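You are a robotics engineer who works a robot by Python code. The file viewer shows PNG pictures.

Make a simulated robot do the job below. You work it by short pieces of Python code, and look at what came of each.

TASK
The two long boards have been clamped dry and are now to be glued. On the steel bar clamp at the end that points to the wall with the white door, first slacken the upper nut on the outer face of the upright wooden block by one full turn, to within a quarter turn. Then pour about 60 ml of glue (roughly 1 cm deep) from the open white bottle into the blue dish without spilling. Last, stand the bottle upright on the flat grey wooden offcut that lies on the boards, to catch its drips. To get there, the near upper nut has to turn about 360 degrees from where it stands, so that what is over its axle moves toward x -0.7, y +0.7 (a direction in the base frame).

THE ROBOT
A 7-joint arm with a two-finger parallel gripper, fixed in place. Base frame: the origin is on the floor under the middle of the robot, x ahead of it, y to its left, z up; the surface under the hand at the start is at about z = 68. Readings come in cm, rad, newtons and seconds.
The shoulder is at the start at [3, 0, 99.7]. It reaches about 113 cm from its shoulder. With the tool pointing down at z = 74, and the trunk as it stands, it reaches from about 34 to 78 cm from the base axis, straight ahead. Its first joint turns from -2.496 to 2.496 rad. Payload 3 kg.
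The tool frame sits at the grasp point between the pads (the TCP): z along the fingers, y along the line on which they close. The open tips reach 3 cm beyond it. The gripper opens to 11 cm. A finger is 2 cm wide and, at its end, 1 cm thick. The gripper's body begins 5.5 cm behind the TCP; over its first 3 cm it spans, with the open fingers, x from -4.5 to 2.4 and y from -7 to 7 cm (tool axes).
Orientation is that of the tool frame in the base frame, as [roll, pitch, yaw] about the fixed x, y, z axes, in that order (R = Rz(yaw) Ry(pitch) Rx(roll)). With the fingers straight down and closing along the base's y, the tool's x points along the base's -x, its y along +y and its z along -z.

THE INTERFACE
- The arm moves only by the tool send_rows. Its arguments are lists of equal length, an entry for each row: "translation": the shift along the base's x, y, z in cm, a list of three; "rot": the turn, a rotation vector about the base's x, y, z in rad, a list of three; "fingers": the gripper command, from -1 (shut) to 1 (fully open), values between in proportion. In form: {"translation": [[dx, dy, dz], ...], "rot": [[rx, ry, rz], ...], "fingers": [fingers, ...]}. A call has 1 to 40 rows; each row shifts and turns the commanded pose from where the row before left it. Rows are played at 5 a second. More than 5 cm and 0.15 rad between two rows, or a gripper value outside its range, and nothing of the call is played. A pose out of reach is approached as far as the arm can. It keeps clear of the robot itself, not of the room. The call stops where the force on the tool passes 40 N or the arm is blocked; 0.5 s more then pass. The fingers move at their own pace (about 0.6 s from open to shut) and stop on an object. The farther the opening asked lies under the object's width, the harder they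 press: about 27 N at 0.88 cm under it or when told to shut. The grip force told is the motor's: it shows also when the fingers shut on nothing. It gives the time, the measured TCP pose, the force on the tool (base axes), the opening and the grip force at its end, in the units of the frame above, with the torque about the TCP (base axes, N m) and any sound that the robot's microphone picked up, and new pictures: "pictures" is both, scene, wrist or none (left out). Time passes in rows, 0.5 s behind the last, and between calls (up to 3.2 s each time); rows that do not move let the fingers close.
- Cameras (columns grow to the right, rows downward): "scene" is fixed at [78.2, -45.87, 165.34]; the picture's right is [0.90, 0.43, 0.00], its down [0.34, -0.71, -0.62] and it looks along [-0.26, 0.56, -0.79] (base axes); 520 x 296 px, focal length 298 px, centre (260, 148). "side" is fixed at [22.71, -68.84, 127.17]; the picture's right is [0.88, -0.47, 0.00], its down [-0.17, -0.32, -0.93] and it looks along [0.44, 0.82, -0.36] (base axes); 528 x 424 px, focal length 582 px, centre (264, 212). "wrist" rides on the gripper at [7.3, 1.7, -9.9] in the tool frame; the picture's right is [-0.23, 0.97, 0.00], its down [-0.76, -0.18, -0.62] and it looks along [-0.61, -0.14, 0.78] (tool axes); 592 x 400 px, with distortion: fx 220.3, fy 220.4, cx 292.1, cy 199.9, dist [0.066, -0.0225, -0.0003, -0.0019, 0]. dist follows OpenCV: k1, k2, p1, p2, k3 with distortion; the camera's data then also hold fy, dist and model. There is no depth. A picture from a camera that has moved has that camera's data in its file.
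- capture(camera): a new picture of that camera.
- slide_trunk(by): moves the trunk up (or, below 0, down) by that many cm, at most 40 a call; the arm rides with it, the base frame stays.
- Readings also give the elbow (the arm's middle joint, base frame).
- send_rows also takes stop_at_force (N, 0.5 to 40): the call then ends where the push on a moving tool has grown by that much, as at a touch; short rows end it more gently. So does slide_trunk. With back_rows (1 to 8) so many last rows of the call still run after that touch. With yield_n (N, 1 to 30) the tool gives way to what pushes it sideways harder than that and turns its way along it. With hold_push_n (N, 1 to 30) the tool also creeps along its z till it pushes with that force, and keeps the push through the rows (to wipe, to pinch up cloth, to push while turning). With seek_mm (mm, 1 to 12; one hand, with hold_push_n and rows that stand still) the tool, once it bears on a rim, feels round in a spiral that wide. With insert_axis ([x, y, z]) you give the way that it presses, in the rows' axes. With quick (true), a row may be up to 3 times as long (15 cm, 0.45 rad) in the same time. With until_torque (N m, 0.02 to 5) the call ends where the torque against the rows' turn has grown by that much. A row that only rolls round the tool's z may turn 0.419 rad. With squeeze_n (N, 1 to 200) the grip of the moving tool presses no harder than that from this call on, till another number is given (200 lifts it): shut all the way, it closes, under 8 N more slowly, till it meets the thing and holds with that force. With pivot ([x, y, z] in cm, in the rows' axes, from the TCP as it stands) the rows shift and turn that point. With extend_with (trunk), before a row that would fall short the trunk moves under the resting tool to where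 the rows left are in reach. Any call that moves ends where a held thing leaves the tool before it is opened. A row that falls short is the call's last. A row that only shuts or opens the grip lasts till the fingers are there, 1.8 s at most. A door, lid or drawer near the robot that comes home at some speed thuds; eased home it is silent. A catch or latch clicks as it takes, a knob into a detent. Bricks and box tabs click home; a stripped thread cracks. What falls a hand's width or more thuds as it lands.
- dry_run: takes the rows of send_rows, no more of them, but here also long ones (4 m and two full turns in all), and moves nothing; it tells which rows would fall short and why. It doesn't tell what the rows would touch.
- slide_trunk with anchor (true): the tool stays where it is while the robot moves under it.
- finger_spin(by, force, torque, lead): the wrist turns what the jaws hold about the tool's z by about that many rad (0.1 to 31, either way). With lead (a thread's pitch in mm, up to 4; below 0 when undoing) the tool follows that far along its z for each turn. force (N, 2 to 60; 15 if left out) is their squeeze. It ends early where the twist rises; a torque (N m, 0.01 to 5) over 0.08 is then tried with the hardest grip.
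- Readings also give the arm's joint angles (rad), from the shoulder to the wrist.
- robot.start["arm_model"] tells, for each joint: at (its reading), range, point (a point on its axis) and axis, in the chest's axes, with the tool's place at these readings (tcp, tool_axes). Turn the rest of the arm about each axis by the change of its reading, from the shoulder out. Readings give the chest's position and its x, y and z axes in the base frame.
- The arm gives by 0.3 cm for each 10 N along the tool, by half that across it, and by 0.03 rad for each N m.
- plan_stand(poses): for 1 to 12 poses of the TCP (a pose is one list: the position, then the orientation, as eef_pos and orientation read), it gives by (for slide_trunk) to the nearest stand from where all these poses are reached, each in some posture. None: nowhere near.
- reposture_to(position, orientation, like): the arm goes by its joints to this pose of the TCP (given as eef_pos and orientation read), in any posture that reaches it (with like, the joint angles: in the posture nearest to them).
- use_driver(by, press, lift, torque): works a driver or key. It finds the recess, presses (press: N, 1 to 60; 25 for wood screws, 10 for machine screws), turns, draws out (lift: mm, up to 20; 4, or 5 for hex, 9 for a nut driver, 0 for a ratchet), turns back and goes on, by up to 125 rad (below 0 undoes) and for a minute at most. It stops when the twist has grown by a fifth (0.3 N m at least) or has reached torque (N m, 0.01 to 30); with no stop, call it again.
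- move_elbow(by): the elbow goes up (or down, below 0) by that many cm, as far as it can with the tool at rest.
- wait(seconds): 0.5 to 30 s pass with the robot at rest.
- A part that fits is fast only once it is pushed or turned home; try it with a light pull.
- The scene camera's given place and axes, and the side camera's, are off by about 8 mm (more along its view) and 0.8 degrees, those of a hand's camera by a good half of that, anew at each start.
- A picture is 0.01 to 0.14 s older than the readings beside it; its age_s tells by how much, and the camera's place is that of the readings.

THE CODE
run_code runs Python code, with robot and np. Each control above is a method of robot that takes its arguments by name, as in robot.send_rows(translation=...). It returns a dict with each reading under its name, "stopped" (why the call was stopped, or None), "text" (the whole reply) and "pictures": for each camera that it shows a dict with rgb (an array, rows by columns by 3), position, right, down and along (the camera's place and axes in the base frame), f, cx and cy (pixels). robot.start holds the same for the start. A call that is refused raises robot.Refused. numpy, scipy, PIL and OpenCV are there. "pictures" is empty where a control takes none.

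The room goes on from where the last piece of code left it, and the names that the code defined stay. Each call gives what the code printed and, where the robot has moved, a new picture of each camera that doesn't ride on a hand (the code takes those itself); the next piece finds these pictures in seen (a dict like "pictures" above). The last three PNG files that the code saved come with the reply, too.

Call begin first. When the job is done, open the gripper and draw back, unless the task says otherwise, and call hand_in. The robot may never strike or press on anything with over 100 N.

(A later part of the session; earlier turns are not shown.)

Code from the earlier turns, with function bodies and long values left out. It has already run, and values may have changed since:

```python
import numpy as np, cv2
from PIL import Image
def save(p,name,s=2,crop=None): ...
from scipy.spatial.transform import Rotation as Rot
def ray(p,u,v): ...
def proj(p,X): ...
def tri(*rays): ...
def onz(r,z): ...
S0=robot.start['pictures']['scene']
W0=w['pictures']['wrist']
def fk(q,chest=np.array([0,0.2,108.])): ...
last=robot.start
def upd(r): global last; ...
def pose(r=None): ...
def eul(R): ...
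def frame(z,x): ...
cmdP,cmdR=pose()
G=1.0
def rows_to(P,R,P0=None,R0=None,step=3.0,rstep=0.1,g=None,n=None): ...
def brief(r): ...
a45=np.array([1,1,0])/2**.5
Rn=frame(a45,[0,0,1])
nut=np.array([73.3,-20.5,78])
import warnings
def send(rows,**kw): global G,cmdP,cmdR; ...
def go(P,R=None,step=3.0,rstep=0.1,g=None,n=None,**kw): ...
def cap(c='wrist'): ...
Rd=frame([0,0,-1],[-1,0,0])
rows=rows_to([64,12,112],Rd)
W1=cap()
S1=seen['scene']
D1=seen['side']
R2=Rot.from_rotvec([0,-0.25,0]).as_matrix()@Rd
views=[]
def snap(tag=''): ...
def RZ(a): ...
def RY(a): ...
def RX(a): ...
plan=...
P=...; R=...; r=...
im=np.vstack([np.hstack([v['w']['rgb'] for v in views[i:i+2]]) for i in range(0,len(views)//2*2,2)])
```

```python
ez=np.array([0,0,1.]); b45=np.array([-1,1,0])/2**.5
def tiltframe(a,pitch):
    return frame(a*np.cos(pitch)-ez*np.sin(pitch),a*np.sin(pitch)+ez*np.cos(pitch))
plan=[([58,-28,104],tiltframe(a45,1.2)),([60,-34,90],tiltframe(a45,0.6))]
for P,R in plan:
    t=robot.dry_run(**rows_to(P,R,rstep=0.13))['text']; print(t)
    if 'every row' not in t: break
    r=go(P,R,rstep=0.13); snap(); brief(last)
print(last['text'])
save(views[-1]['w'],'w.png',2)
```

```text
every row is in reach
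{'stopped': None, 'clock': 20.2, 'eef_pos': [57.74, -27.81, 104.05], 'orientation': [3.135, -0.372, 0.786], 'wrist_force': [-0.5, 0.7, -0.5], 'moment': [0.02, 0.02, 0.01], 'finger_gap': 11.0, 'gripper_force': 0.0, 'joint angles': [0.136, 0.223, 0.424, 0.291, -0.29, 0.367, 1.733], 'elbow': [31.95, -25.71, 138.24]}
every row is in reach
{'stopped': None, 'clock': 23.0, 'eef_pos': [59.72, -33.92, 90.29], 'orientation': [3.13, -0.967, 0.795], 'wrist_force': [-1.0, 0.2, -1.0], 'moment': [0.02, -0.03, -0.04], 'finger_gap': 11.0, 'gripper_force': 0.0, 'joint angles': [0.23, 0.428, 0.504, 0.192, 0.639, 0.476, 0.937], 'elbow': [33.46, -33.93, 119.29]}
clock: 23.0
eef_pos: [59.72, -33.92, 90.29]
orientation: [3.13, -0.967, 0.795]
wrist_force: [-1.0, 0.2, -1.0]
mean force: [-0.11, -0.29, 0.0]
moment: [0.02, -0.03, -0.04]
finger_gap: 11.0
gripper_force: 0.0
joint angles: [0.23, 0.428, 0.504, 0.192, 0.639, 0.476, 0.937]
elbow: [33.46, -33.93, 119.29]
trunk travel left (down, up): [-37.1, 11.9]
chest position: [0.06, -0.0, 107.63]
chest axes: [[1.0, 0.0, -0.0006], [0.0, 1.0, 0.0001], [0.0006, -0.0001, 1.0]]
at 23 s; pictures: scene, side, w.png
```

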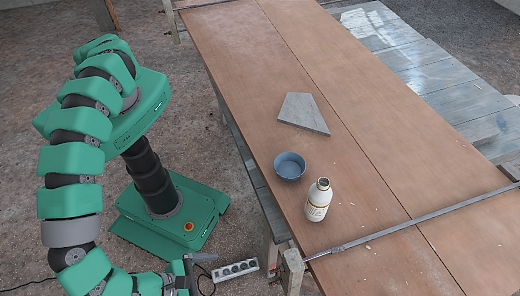

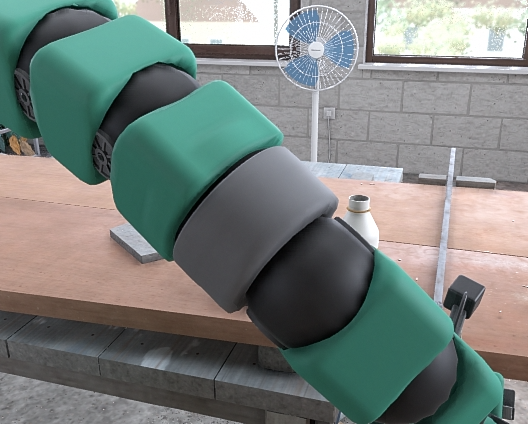

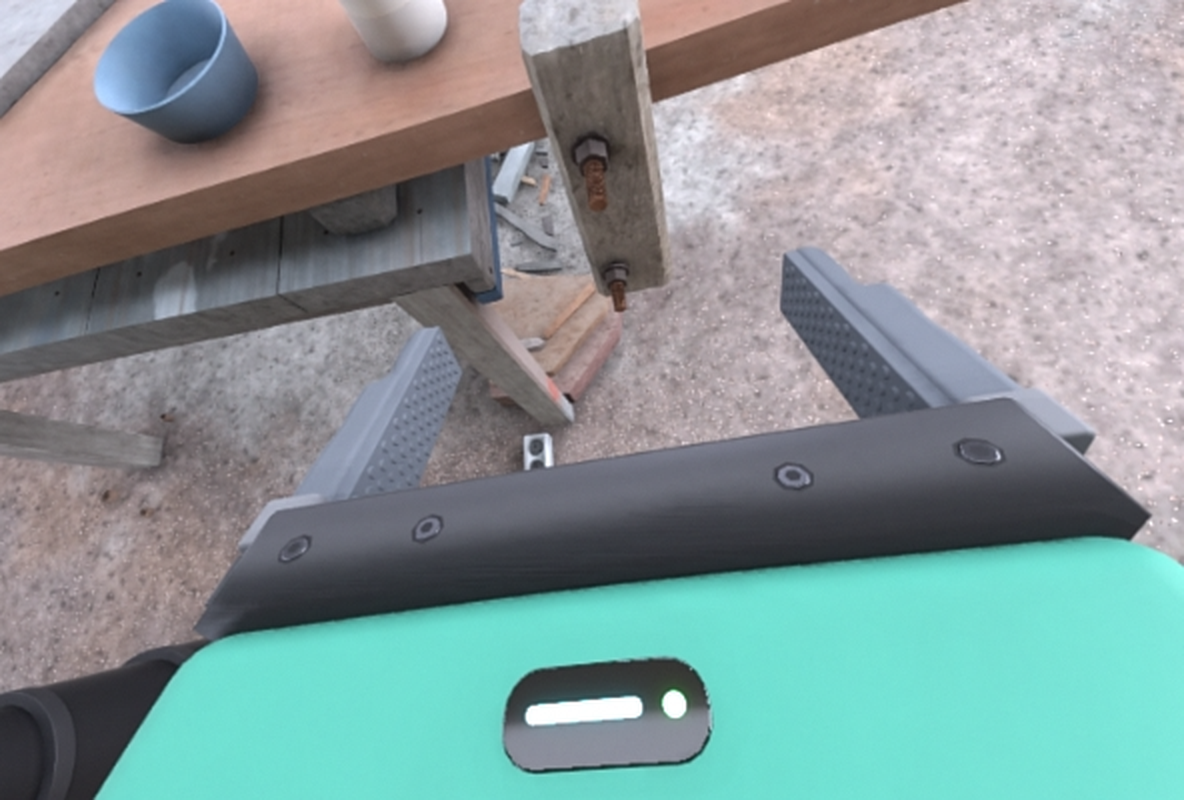

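```python
def rollR(R,a): return R@RZ(a)
plan=[(nut-a45*15+ez*3,tiltframe(a45,0.3)),(nut-a45*14,Rn)]
for P,R in plan:
    t=robot.dry_run(**rows_to(P,R,rstep=0.1))['text']; print(t)
    if 'every row' not in t: break
    r=go(P,R,rstep=0.1); print(r['text']); snap()
save(views[-1]['w'],'w.png',2)
```

```text
every row is in reach
clock: 25.0
eef_pos: [62.49, -31.14, 81.0]
orientation: [3.137, -1.267, 0.787]
wrist_force: [-0.4, -0.5, -0.6]
moment: [0.0, 0.01, -0.01]
finger_gap: 11.0
gripper_force: 0.0
joint angles: [0.298, 0.559, 0.419, 0.166, 1.173, 0.552, 0.756]
elbow: [35.92, -34.4, 105.8]
joints allow a turn about the tool's z of: [2.269, -3.84]
trunk travel left (down, up): [-37.1, 11.9]
chest position: [0.03, -0.04, 106.58]
chest axes: [[1.0, 0.0, -0.0006], [0.0, 1.0, 0.0001], [0.0006, -0.0001, 1.0]]
every row is in reach
clock: 27.4
eef_pos: [63.34, -30.27, 78.15]
orientation: [-2.926, -1.567, 0.566]
wrist_force: [-0.4, 0.0, -0.2]
moment: [0.01, -0.03, 0.02]
finger_gap: 11.0
gripper_force: 0.1
joint angles: [0.66, 0.632, 0.168, 0.138, 1.492, 0.59, 0.693]
elbow: [34.09, -37.26, 96.79]
joints allow a turn about the tool's z of: [2.269, -3.665]
trunk travel left (down, up): [-36.9, 12.1]
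chest position: [0.03, -0.06, 107.16]
chest axes: [[1.0, 0.0, -0.0006], [0.0, 1.0, 0.0001], [0.0006, -0.0001, 1.0]]
at 28 s; pictures: scene, side, w.png
```

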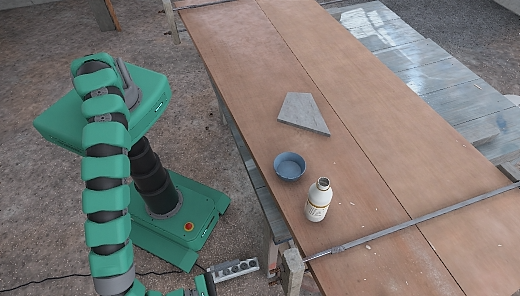

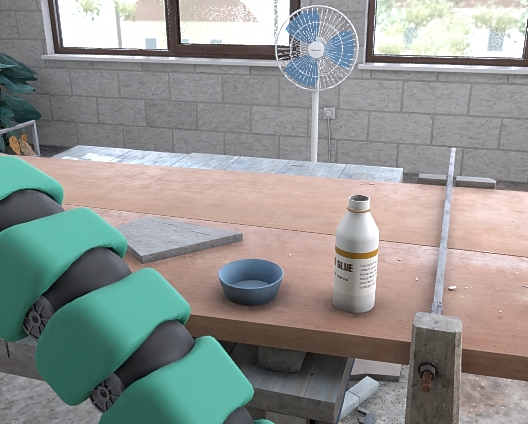

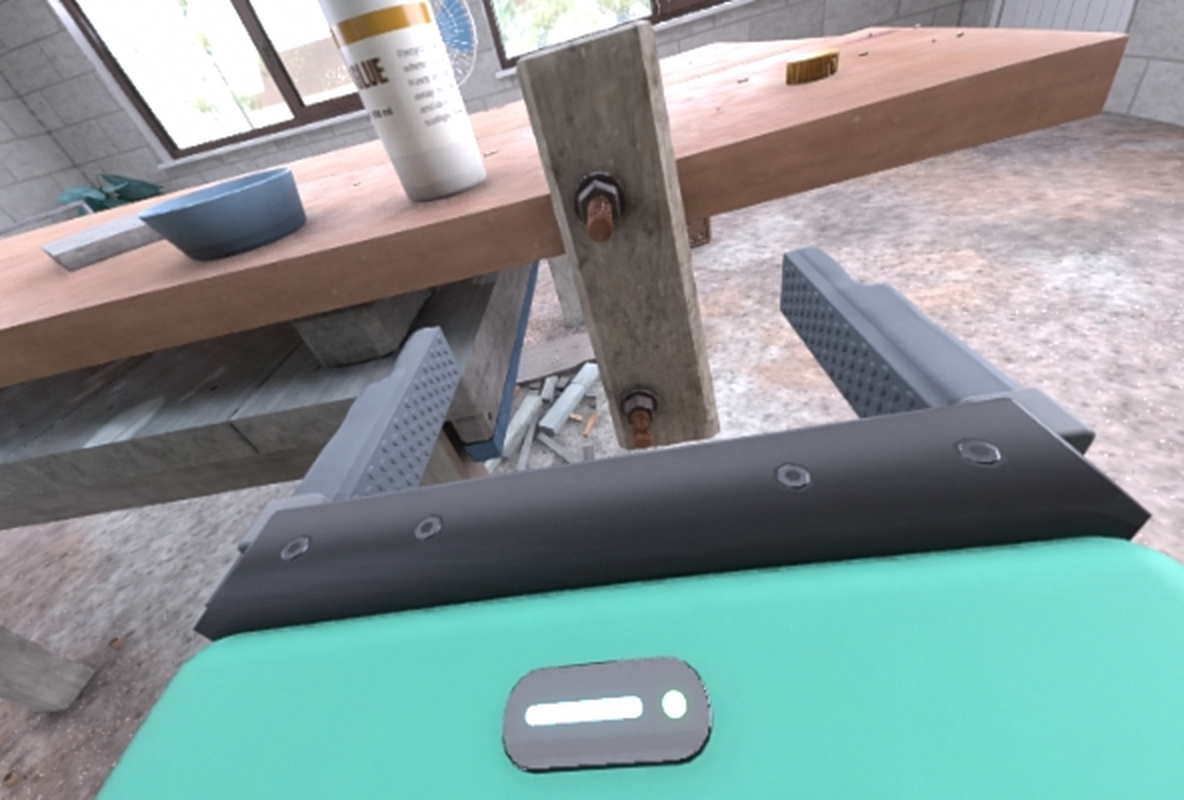

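```python
for z in (88,92,96):
    print(z,[onz(ray(S0,u/3,v/3),z)[:2] for u,v in[(505,225),(512,280),(315,455),(300,487),(95,360),(350,175)]])
for a in (1.2,2.2,-1.2,-2.4,-3.14):
    cur=Rot.from_matrix(Rn.T@cmdR).as_rotvec()[2] if a==1.2 else prev
    n=int(np.ceil(abs(a-cur)/0.25))
    rows=dict(translation=[[0,0,0]]*n,rot=[(a45*(a-cur)/n).tolist()]*n,fingers=[1]*n)
    r=send(rows); prev=a; snap('roll'); brief(last)
im=np.vstack([np.hstack([v['w']['rgb'] for v in views[i:i+2]]) for i in range(len(views)-6,len(views),2)])
save(im,'w.png',1.3)
```

```text
88 [array([ 2.56, 26.98]), array([ 9.99, 18.24]), array([  7.32, -14.2 ]), array([  8.94, -18.15]), array([-26.43, -14.45]), array([-24.34,  26.78])]
92 [array([ 6.47, 23.22]), array([13.51, 14.93]), array([ 10.99, -15.84]), array([ 12.52, -19.59]), array([-21.02, -16.08]), array([-19.04,  23.02])]
96 [array([10.38, 19.45]), array([17.04, 11.61]), array([ 14.66, -17.48]), array([ 16.1 , -21.02]), array([-15.61, -17.7 ]), array([-13.73,  19.26])]
{'stopped': None, 'clock': 29.9, 'eef_pos': [63.11, -30.3, 78.06], 'orientation': [-1.578, -0.37, -0.784], 'wrist_force': [0.5, -0.7, -0.4], 'moment': [0.01, 0.02, 0.0], 'finger_gap': 11.0, 'gripper_force': 0.0, 'joint angles': [0.778, 0.63, 0.091, 0.141, 1.475, 0.572, 1.881], 'elbow': [34.0, -38.48, 96.97]}
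{'stopped': None, 'clock': 31.8, 'eef_pos': [63.23, -30.05, 78.1], 'orientation': [-1.58, 0.626, -0.789], 'wrist_force': [0.1, -1.1, 0.3], 'moment': [0.02, -0.01, 0.01], 'finger_gap': 11.0, 'gripper_force': 0.0, 'joint angles': [0.791, 0.63, 0.082, 0.141, 1.473, 0.569, 2.878], 'elbow': [33.7, -38.38, 96.82]}
{'stopped': None, 'clock': 35.6, 'eef_pos': [63.21, -30.3, 78.11], 'orientation': [1.566, -0.367, 2.353], 'wrist_force': [-0.4, 0.2, 0.4], 'moment': [0.01, 0.01, 0.01], 'finger_gap': 11.0, 'gripper_force': 0.0, 'joint angles': [0.78, 0.634, 0.091, 0.138, 1.487, 0.574, -0.52], 'elbow': [33.62, -38.3, 96.91]}
{'stopped': None, 'clock': 37.4, 'eef_pos': [63.29, -30.33, 78.05], 'orientation': [1.562, 0.83, 2.356], 'wrist_force': [0.6, -0.2, 0.2], 'moment': [0.01, 0.0, 0.02], 'finger_gap': 11.0, 'gripper_force': 0.0, 'joint angles': [0.812, 0.634, 0.068, 0.134, 1.48, 0.571, -1.707], 'elbow': [33.76, -38.6, 96.5]}
{'stopped': None, 'clock': 39.0, 'eef_pos': [63.31, -30.31, 78.03], 'orientation': [0.842, 1.568, 1.632], 'wrist_force': [0.1, -0.3, -0.6], 'moment': [0.0, 0.02, -0.01], 'finger_gap': 11.0, 'gripper_force': 0.1, 'joint angles': [0.799, 0.634, 0.077, 0.136, 1.48, 0.572, -2.447], 'elbow': [33.93, -38.43, 96.37]}
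at 39 s; pictures: scene, side, w.png
```

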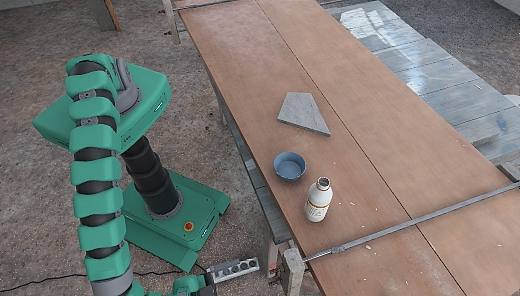

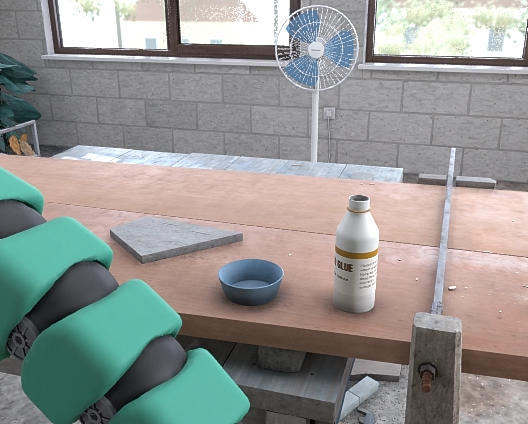

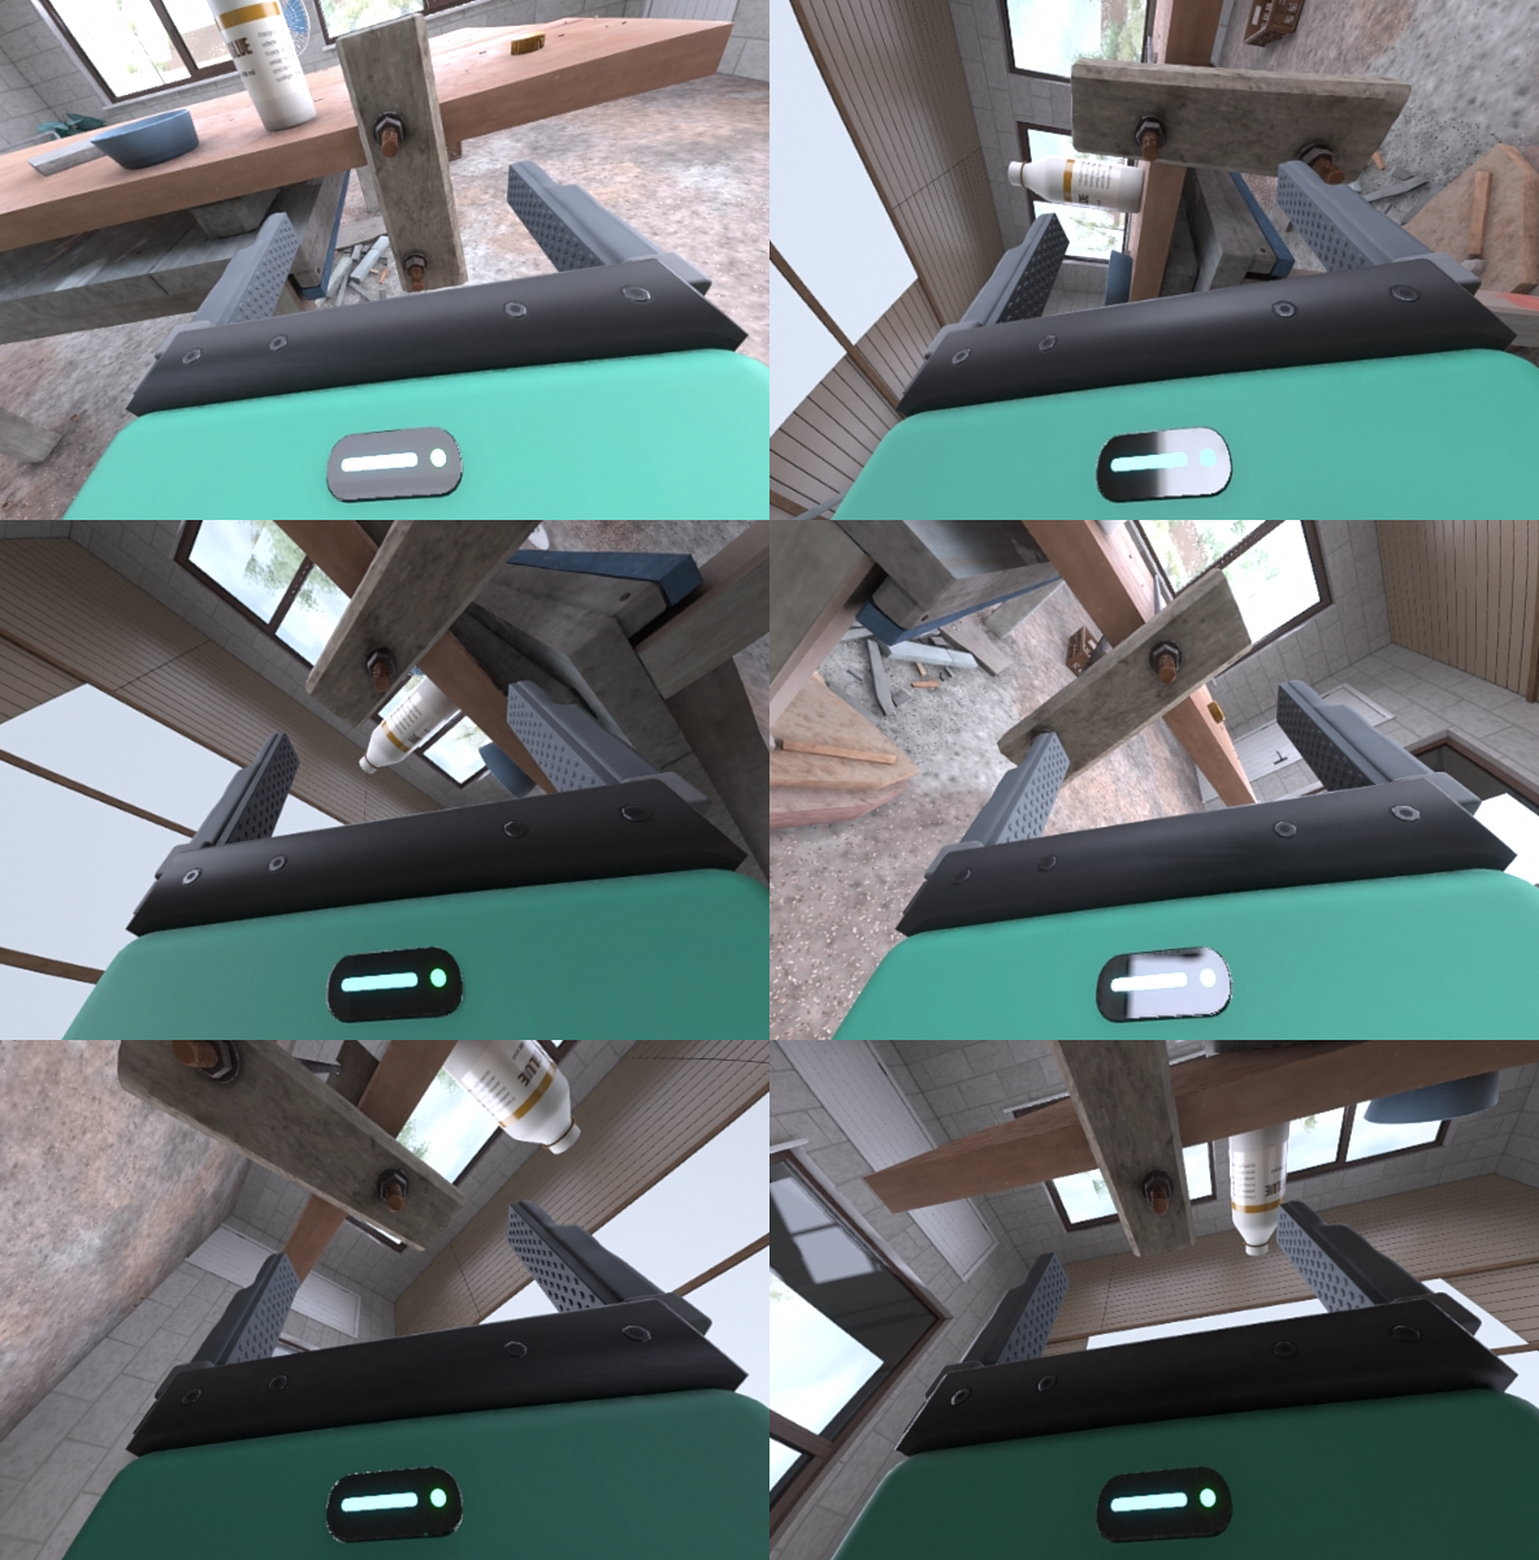

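```python
from scipy.optimize import least_squares
def camR(p): return np.stack([p['right'],p['down'],p['along']],1)
# nominal mount
Ms=[(v['R'].T@(v['w']['position']-v['P']),v['R'].T@camR(v['w'])) for v in views]
t0=np.mean([m[0] for m in Ms],0); R0=Rot.from_matrix(np.array([m[1] for m in Ms])).mean().as_matrix()
print(t0,np.std([m[0] for m in Ms],0),R0)
K=np.array([[220.3,0,292.1],[0,220.4,199.9],[0,0,1]]);DI=np.array(W0['dist'])
mask=np.full((400,592),255,np.uint8)
poly=np.array([(0,400),(40,395),(90,315),(120,250),(145,240),(178,188),(210,158),(225,158),(236,186),(216,238),(425,205),(385,158),(386,122),(410,118),(448,138),(520,190),(550,205),(580,258),(592,268),(592,400)])
cv2.fillPoly(mask,[poly],0); mask=cv2.erode(mask,np.ones((7,7),np.uint8))
sift=cv2.SIFT_create(contrastThreshold=0.015)
def feats(p):
    g=cv2.cvtColor(p['rgb'].astype(np.uint8),cv2.COLOR_RGB2GRAY)
    g=cv2.resize(g,None,fx=2,fy=2,interpolation=cv2.INTER_CUBIC)
    kp,de=sift.detectAndCompute(g,cv2.resize(mask,None,fx=2,fy=2))
    uv=(np.array([k.pt for k in kp])-0.25-0.5)/2
    xy=cv2.undistortPoints(uv.reshape(-1,1,2),K,DI).reshape(-1,2)
    return uv,xy,de
F=[feats(v['w']) for v in views]
def cam_of(v,x):
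    return v['P']+v['R']@(t0+x[:3]), v['R']@R0@Rot.from_rotvec(x[3:6]).as_matrix()
def epi(i,j,a,b,x):
    oi,Ri=cam_of(views[i],x);oj,Rj=cam_of(views[j],x)
    da=np.c_[a,np.ones(len(a))]@Ri.T; db=np.c_[b,np.ones(len(b))]@Rj.T
    da/=np.linalg.norm(da,axis=1)[:,None];db/=np.linalg.norm(db,axis=1)[:,None]
    t=(oj-oi)/np.linalg.norm(oj-oi)
    na=np.cross(t,da);nb=np.cross(t,db)
    return 220*np.sum(na*db,1)/np.sqrt(np.sum(na**2,1)+np.sum(nb**2,1))
bf=cv2.BFMatcher();M=[]
for i in range(len(views)):
    for j in range(i+1,len(views)):
        m=[a for a,b in bf.knnMatch(F[i][2],F[j][2],k=2) if a.distance<0.72*b.distance]
        if len(m)<8: continue
        a=F[i][1][[k.queryIdx for k in m]];b=F[j][1][[k.trainIdx for k in m]]
        e=epi(i,j,a,b,np.zeros(6));ok=abs(e)<10
        if ok.sum()>=8: M.append((i,j,a[ok],b[ok]))
print([(i,j,len(a)) for i,j,a,b in M])
def res(x): return np.concatenate([epi(i,j,a,b,x)*min(1,(40/len(a))**.5) for i,j,a,b in M])
s=least_squares(res,np.zeros(6),loss='cauchy',f_scale=0.5)
np.set_printoptions(precision=3,suppress=True)
print(s.x,np.median(abs(res(np.zeros(6)))),np.median(abs(res(s.x))))
print(np.sqrt(np.diag(np.linalg.inv(s.jac.T@s.jac)))*0.4)
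XC=s.x
def wcam(v,x=None):
    o,R=cam_of(v,XC if x is None else x); p=dict(v['w']);p.update(position=o,right=R[:,0],down=R[:,1],along=R[:,2]);return p
v=views[-1]
for sg in(-1,1): print(proj(wcam(v),v['P']+v['R']@[1,sg*5.5,3])*2,proj(wcam(v),v['P']+v['R']@[-1,sg*5.5,3])*2)
```

```text
[ 7.35  1.72 -9.88] [0.08 0.07 0.09] [[-0.23 -0.76 -0.61]
 [ 0.97 -0.18 -0.14]
 [-0.   -0.62  0.78]]
[(0, 1, 43), (0, 2, 19), (0, 3, 343), (0, 4, 42), (0, 5, 61), (0, 6, 8), (1, 2, 43), (1, 3, 18), (1, 4, 13), (1, 9, 18), (1, 13, 9), (2, 3, 40), (3, 4, 105), (3, 5, 68), (3, 6, 29), (4, 5, 98), (4, 6, 24), (5, 6, 65), (6, 7, 61), (7, 8, 423), (7, 9, 54), (7, 10, 17), (7, 11, 9), (7, 12, 28), (7, 13, 74), (8, 9, 351), (8, 10, 25), (8, 11, 13), (8, 12, 58), (8, 13, 76), (8, 14, 8), (9, 10, 36), (9, 11, 18), (9, 12, 61), (9, 13, 43), (9, 14, 13), (10, 11, 46), (10, 12, 54), (10, 13, 38), (10, 14, 30), (11, 12, 19), (11, 13, 40), (11, 14, 38), (12, 13, 101), (12, 14, 28), (13, 14, 68)]
[-0.211 -0.803 -0.398 -0.005  0.001 -0.005] 0.5668365052922285 0.1421582513785035
[0.023 0.007 0.058 0.    0.    0.   ]
[440.091 323.606] [463.666 371.114]
[779.423 251.075] [776.025 310.236]
at 39 s; pictures: none, as the robot has not moved
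```

```python
from PIL import ImageDraw
def tile(p,c,half,s,marks=()):
    u0,v0=int(round(c[0]))-half,int(round(c[1]))-half
    im=Image.fromarray(p['rgb'].astype(np.uint8)).crop((u0,v0,u0+2*half,v0+2*half)).resize((2*half*s,2*half*s),Image.BICUBIC)
    d=ImageDraw.Draw(im)
    for m in marks:
        q=(np.array(m)+0.5-[u0,v0])*s; d.ellipse([q[0]-1.5,q[1]-1.5,q[0]+1.5,q[1]+1.5],fill=(0,255,0))
    d.text((2,2),f'{u0},{v0}',fill=(255,255,0))
    return np.array(im),(u0,v0)
T=[tile(v['w'],(300,110),25,10) for v in views[9:15]]
def gam(im,g=0.7): return (255*(im/255.)**g).astype(np.uint8)
Image.fromarray(gam(np.vstack([np.hstack([t[0] for t in T[:3]]),np.hstack([t[0] for t in T[3:]])]))).save('w.png')
```

```text
at 39 s; pictures: w.png
```

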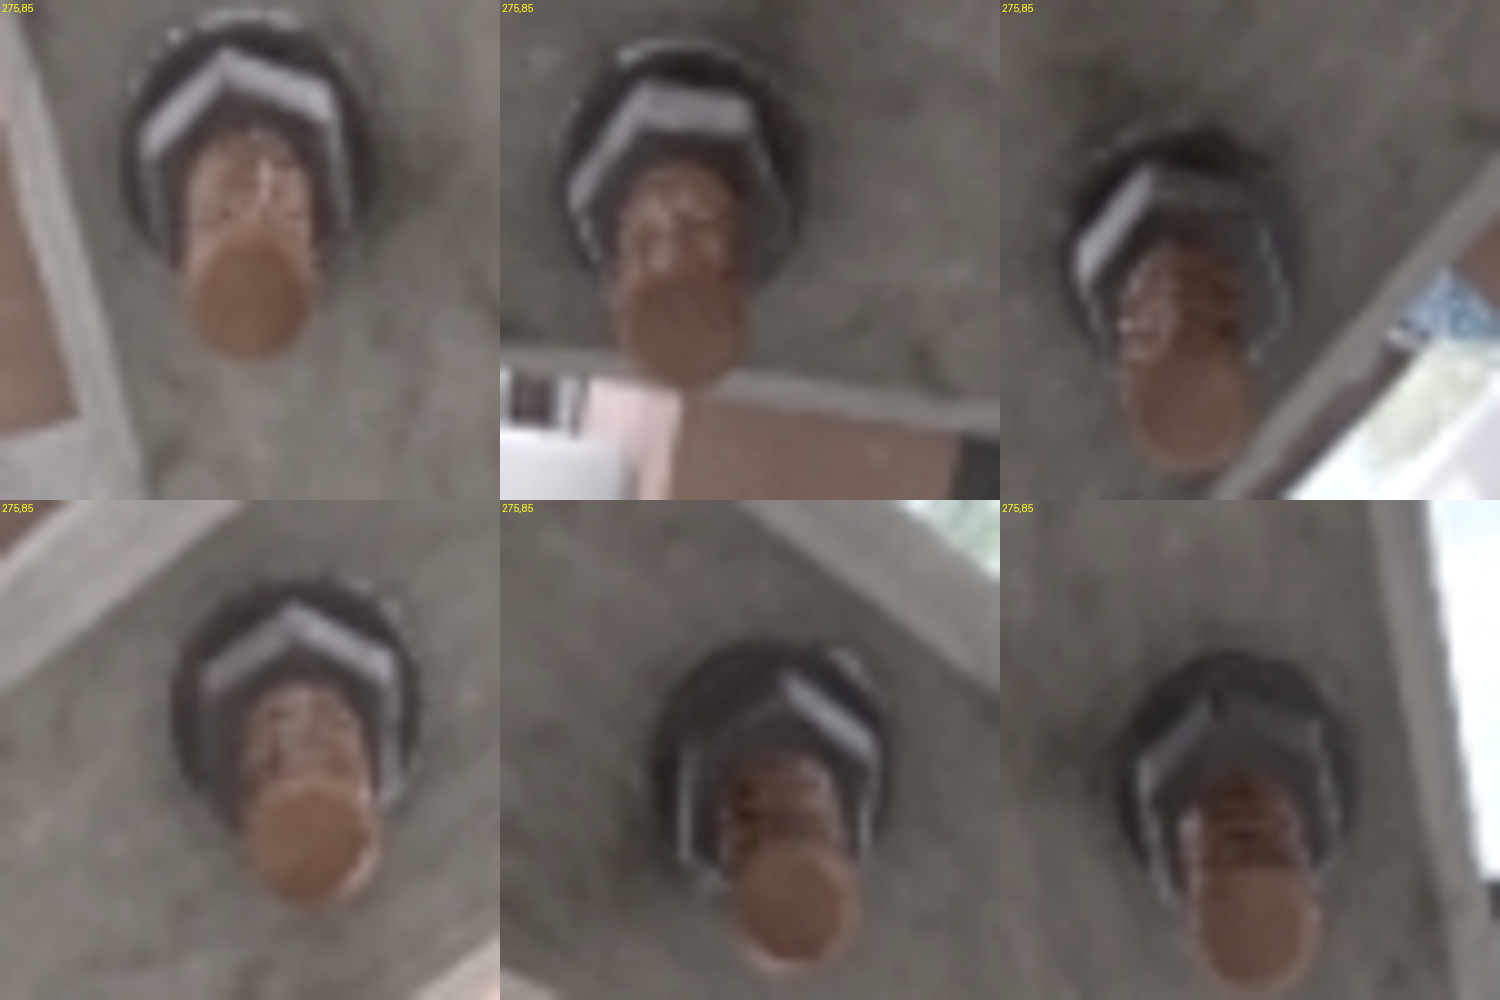

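```python
def t2p(i,x,y): return (275+(x-500*(i%3))/10-0.5, 85+(y-500*(i//3))/10-0.5)
ends=[(250,300),(685,330),(1188,408),(311,843),(793,905),(1254,925)]
wash=[(248,150),(686,178),(1185,255),(297,705),(772,765),(1236,780)]
E,e1=tri(*[ray(wcam(views[9+i]),*t2p(i,*q)) for i,q in enumerate(ends)])
Wc,e2=tri(*[ray(wcam(views[9+i]),*t2p(i,*q)) for i,q in enumerate(wash)])
print(E,e1,Wc,e2,(Wc-E),np.linalg.norm(Wc-E))
# block face plane from SIFT points
pts3=[]
for i,j,a,b in M:
    if i<7: continue
    oi,Ri=cam_of(views[i],XC);oj,Rj=cam_of(views[j],XC)
    if np.linalg.norm(oi-oj)<7: continue
    for p,q in zip(a,b):
        da=Ri@np.r_[p,1];db=Rj@np.r_[q,1]
        X,e=tri((oi,da/np.linalg.norm(da)),(oj,db/np.linalg.norm(db)))
        if e[0]<0.05: pts3.append(X)
pts3=np.array(pts3);L=np.c_[(pts3-Wc)@a45,(pts3-Wc)@b45,pts3[:,2]-Wc[2]]
sel=(abs(L[:,0])<1)&(abs(L[:,1])<2.5)&(L[:,2]>-16)&(L[:,2]<7)&(np.hypot(L[:,1],L[:,2])>1.6)
print(sel.sum())
f=least_squares(lambda c:L[sel,0]-c[0]-c[1]*L[sel,1]-c[2]*L[sel,2],[0,0,0],loss='cauchy',f_scale=0.08);print(f.x,np.median(abs(f.fun)))
def nutmarks(p,C,ax,phi,af=1.9,th=1.0):
    u=np.cross(ez,ax);u/=np.linalg.norm(u);vv=np.cross(ax,u); ms=[]
    for d in (0.15,0.15+th):
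        for k in range(6):
            an=phi+k*np.pi/3
            ms.append(proj(p,C-ax*d+af/3**.5*(vv*np.cos(an)+u*np.sin(an))))
    return ms
T=[tile(v['w'],(300,110),25,10,nutmarks(wcam(v),Wc,a45,0)) for v in views[9:15]]
Image.fromarray(gam(np.vstack([np.hstack([t[0] for t in T[:3]]),np.hstack([t[0] for t in T[3:]])]))).save('w.png')
```

```text
[ 70.536 -23.169  78.658] [0.05, 0.04, 0.08, 0.04, 0.04, 0.07] [ 73.682 -20.142  78.678] [0.1, 0.03, 0.13, 0.05, 0.03, 0.04] [3.145 3.027 0.02 ] 4.365554990941919
163
[0.028 0.03  0.003] 0.08906115928163288
at 39 s; pictures: w.png
```

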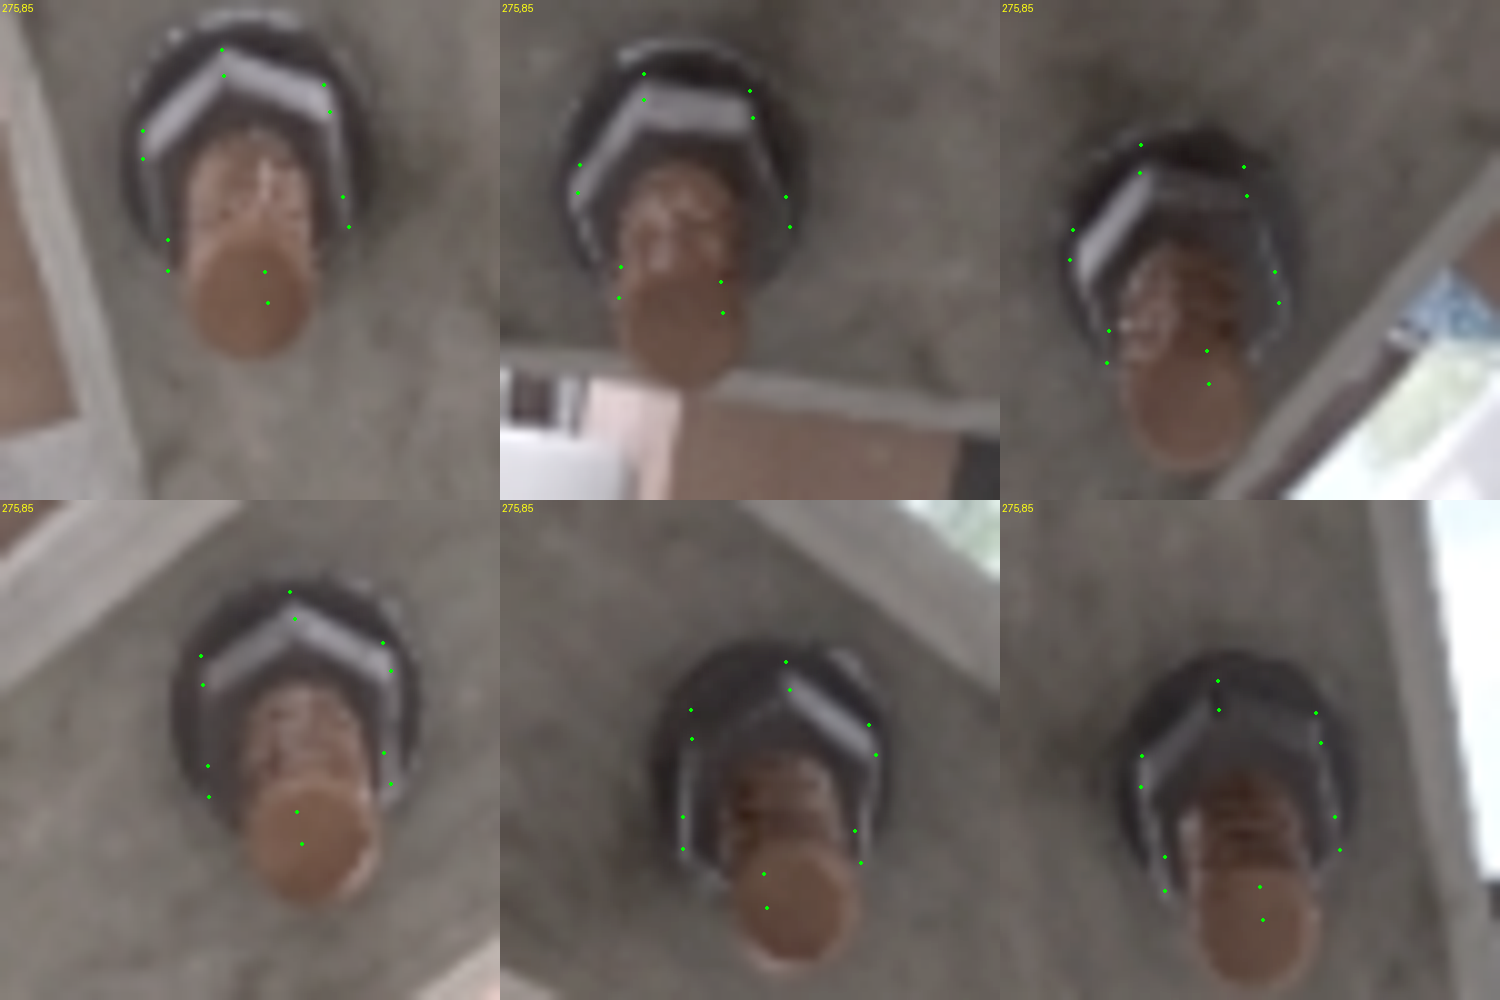

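```python
an=np.radians(43.8); ax=np.array([np.cos(an),np.sin(an),0]); Rn=frame(ax,ez)
def gf(gap): return gap/5.5-1
def roll(a,step=0.25,g=None,shift=np.zeros(3),**kw):
    n=max(1,int(np.ceil(abs(a)/step)))
    return send(dict(translation=[(shift/n).tolist()]*n,rot=[(cmdR[:,2]*a/n).tolist()]*n,fingers=[G if g is None else g]*n),**kw)
r=roll(3.14); 
r=upd(robot.slide_trunk(by=-10,anchor=True)); print(r['text'])
cmdP,cmdR=pose()
r=go(Wc-ax*9,Rn,step=1.5,g=gf(3.6)); v=snap('near');brief(last)
r=go(Wc-ax*5.2,Rn,step=0.8); v=snap('near');print(last['text'])
def loc(r=None):
    P,R=pose(r); d=P-Wc
    return np.array([d@ax,d@np.cross(ez,ax),d[2]]), np.degrees(Rot.from_matrix(Rn.T@R).as_rotvec())
print(loc())
save(v['w'],'w.png',2)
Image.fromarray(gam(tile(wcam(v),proj(wcam(v),Wc),60,8,nutmarks(wcam(v),Wc-ax*0.15,ax,0,th=1.2))[0])).save('z.png')
```

```text
clock: 43.9
eef_pos: [63.09, -30.36, 78.08]
orientation: [2.542, -1.569, 1.378]
wrist_force: [-0.1, 0.4, -0.4]
moment: [0.02, -0.05, -0.02]
finger_gap: 11.0
gripper_force: 0.1
joint angles: [0.833, 0.527, 0.065, 0.23, 1.433, 0.557, 0.627]
elbow: [33.82, -39.61, 97.72]
trunk travel left (down, up): [-26.9, 22.1]
chest position: [0.14, -0.1, 97.59]
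chest axes: [[1.0, 0.0, -0.0006], [0.0, 1.0, 0.0001], [0.0006, -0.0001, 1.0]]
{'stopped': None, 'clock': 45.6, 'eef_pos': [67.18, -26.29, 78.62], 'orientation': [-2.717, -1.57, 0.341], 'wrist_force': [0.0, -0.1, 0.3], 'moment': [-0.01, -0.01, 0.0], 'finger_gap': 3.56, 'gripper_force': 0.1, 'joint angles': [0.763, 0.518, 0.049, 0.246, 1.525, 0.532, 0.602], 'elbow': [37.15, -36.67, 97.8]}
clock: 47.7
eef_pos: [70.08, -23.56, 78.71]
orientation: [-2.661, -1.569, 0.283]
wrist_force: [-0.4, 0.0, -0.2]
mean force: [-0.1, -0.29, -0.27]
moment: [-0.01, 0.01, 0.03]
finger_gap: 3.56
gripper_force: 0.1
joint angles: [0.712, 0.52, 0.037, 0.243, 1.587, 0.52, 0.607]
elbow: [39.47, -34.71, 98.01]
trunk travel left (down, up): [-26.9, 22.1]
chest position: [0.14, -0.1, 97.59]
chest axes: [[1.0, 0.0, -0.0006], [0.0, 1.0, 0.0001], [0.0006, -0.0001, 1.0]]
(array([-4.965,  0.026,  0.032]), array([-0.049, -0.091,  0.048]))
at 48 s; pictures: scene, side, w.png, z.png
```

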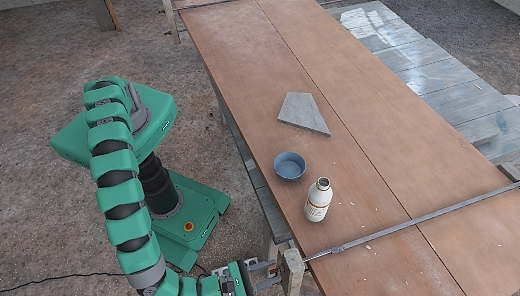

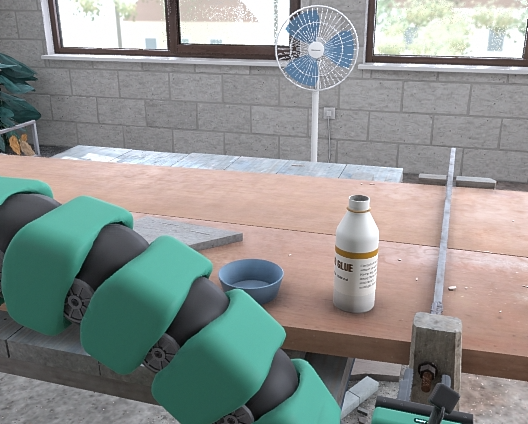

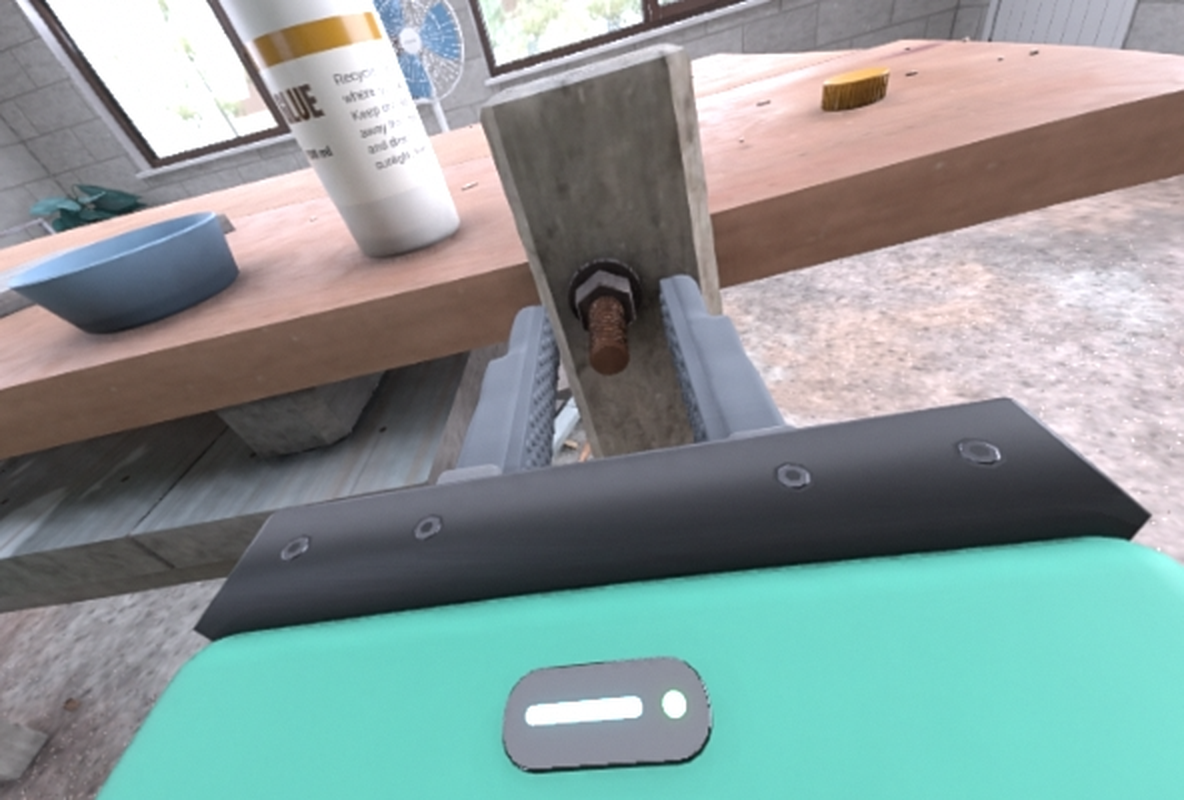

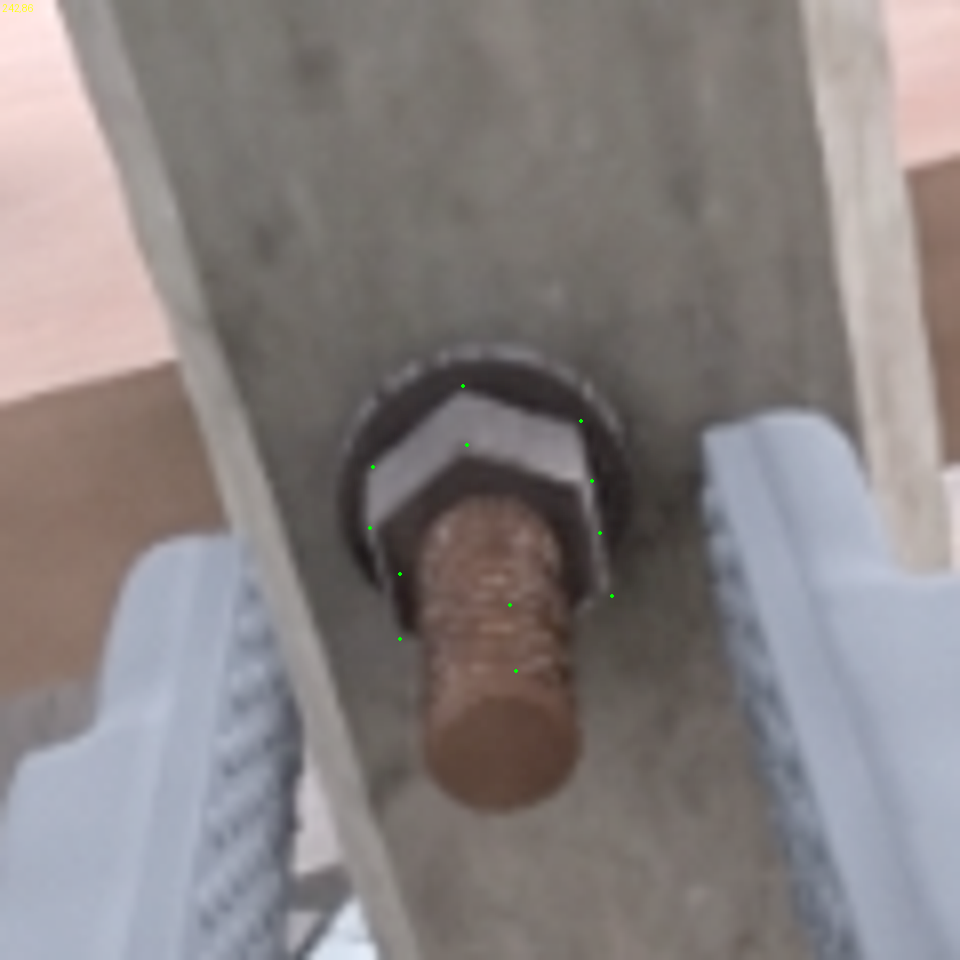

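```python
VN0=v
r=go(Wc-ax*3.9,step=0.5);print(loc(),r['wrist_force'])
r=go(Wc-ax*2.5,step=0.07,stop_at_force=3);print(r['text']);print(loc())
```

```text
(array([-3.576, -0.115, -0.028]), array([ 0.237,  0.01 , -0.006])) [0.4, 1.1, 0.7]
clock: 52.7
eef_pos: [71.94, -21.83, 78.73]
orientation: [0.586, -1.57, -2.966]
wrist_force: [-0.8, -2.0, -0.4]
moment: [-0.01, -0.01, 0.01]
finger_gap: 3.57
gripper_force: 0.0
joint angles: [0.681, 0.524, 0.03, 0.237, 1.625, 0.511, 0.618]
elbow: [40.96, -32.97, 97.62]
joints allow a turn about the tool's z of: [2.269, -4.014]
trunk travel left (down, up): [-26.9, 22.1]
chest position: [0.14, -0.1, 97.59]
chest axes: [[1.0, 0.0, -0.0006], [0.0, 1.0, 0.0002], [0.0006, -0.0002, 1.0]]
(array([-2.426, -0.013,  0.052]), array([-0.164,  0.038, -0.025]))
at 53 s; pictures: scene, side
```

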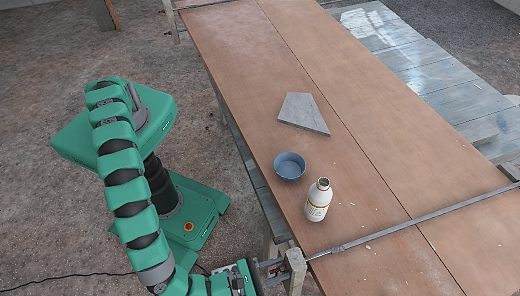

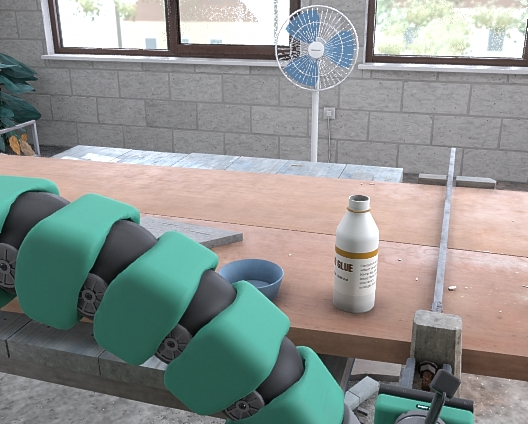

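```python
v=snap('touch'); print(last['text'])
A=VN0['side']['rgb'];B=v['side']['rgb']
save(np.hstack([A[130:424,390:510],B[130:424,390:510]]),'si.png',4)
A=VN0['scene']['rgb'];B=v['scene']['rgb']
save(np.vstack([A[170:296,250:520],B[170:296,250:520]]),'sc.png',5)
Image.fromarray(gam(tile(wcam(v),proj(wcam(v),Wc),60,8,nutmarks(wcam(v),Wc-ax*0.15,ax,0,th=1.2))[0])).save('z.png')
```

```text
clock: 53.2
eef_pos: [71.94, -21.82, 78.73]
orientation: [0.701, -1.57, -3.075]
wrist_force: [-1.1, -2.1, 0.1]
mean force: [-1.0, -2.4, -0.29]
moment: [0.01, 0.0, 0.0]
finger_gap: 3.57
gripper_force: 0.1
joint angles: [0.681, 0.524, 0.03, 0.237, 1.625, 0.511, 0.618]
elbow: [40.96, -32.97, 97.62]
trunk travel left (down, up): [-26.9, 22.1]
chest position: [0.14, -0.1, 97.59]
chest axes: [[1.0, 0.0, -0.0006], [0.0, 1.0, 0.0002], [0.0006, -0.0002, 1.0]]
at 53 s; pictures: scene, side, si.png, sc.png, z.png
```

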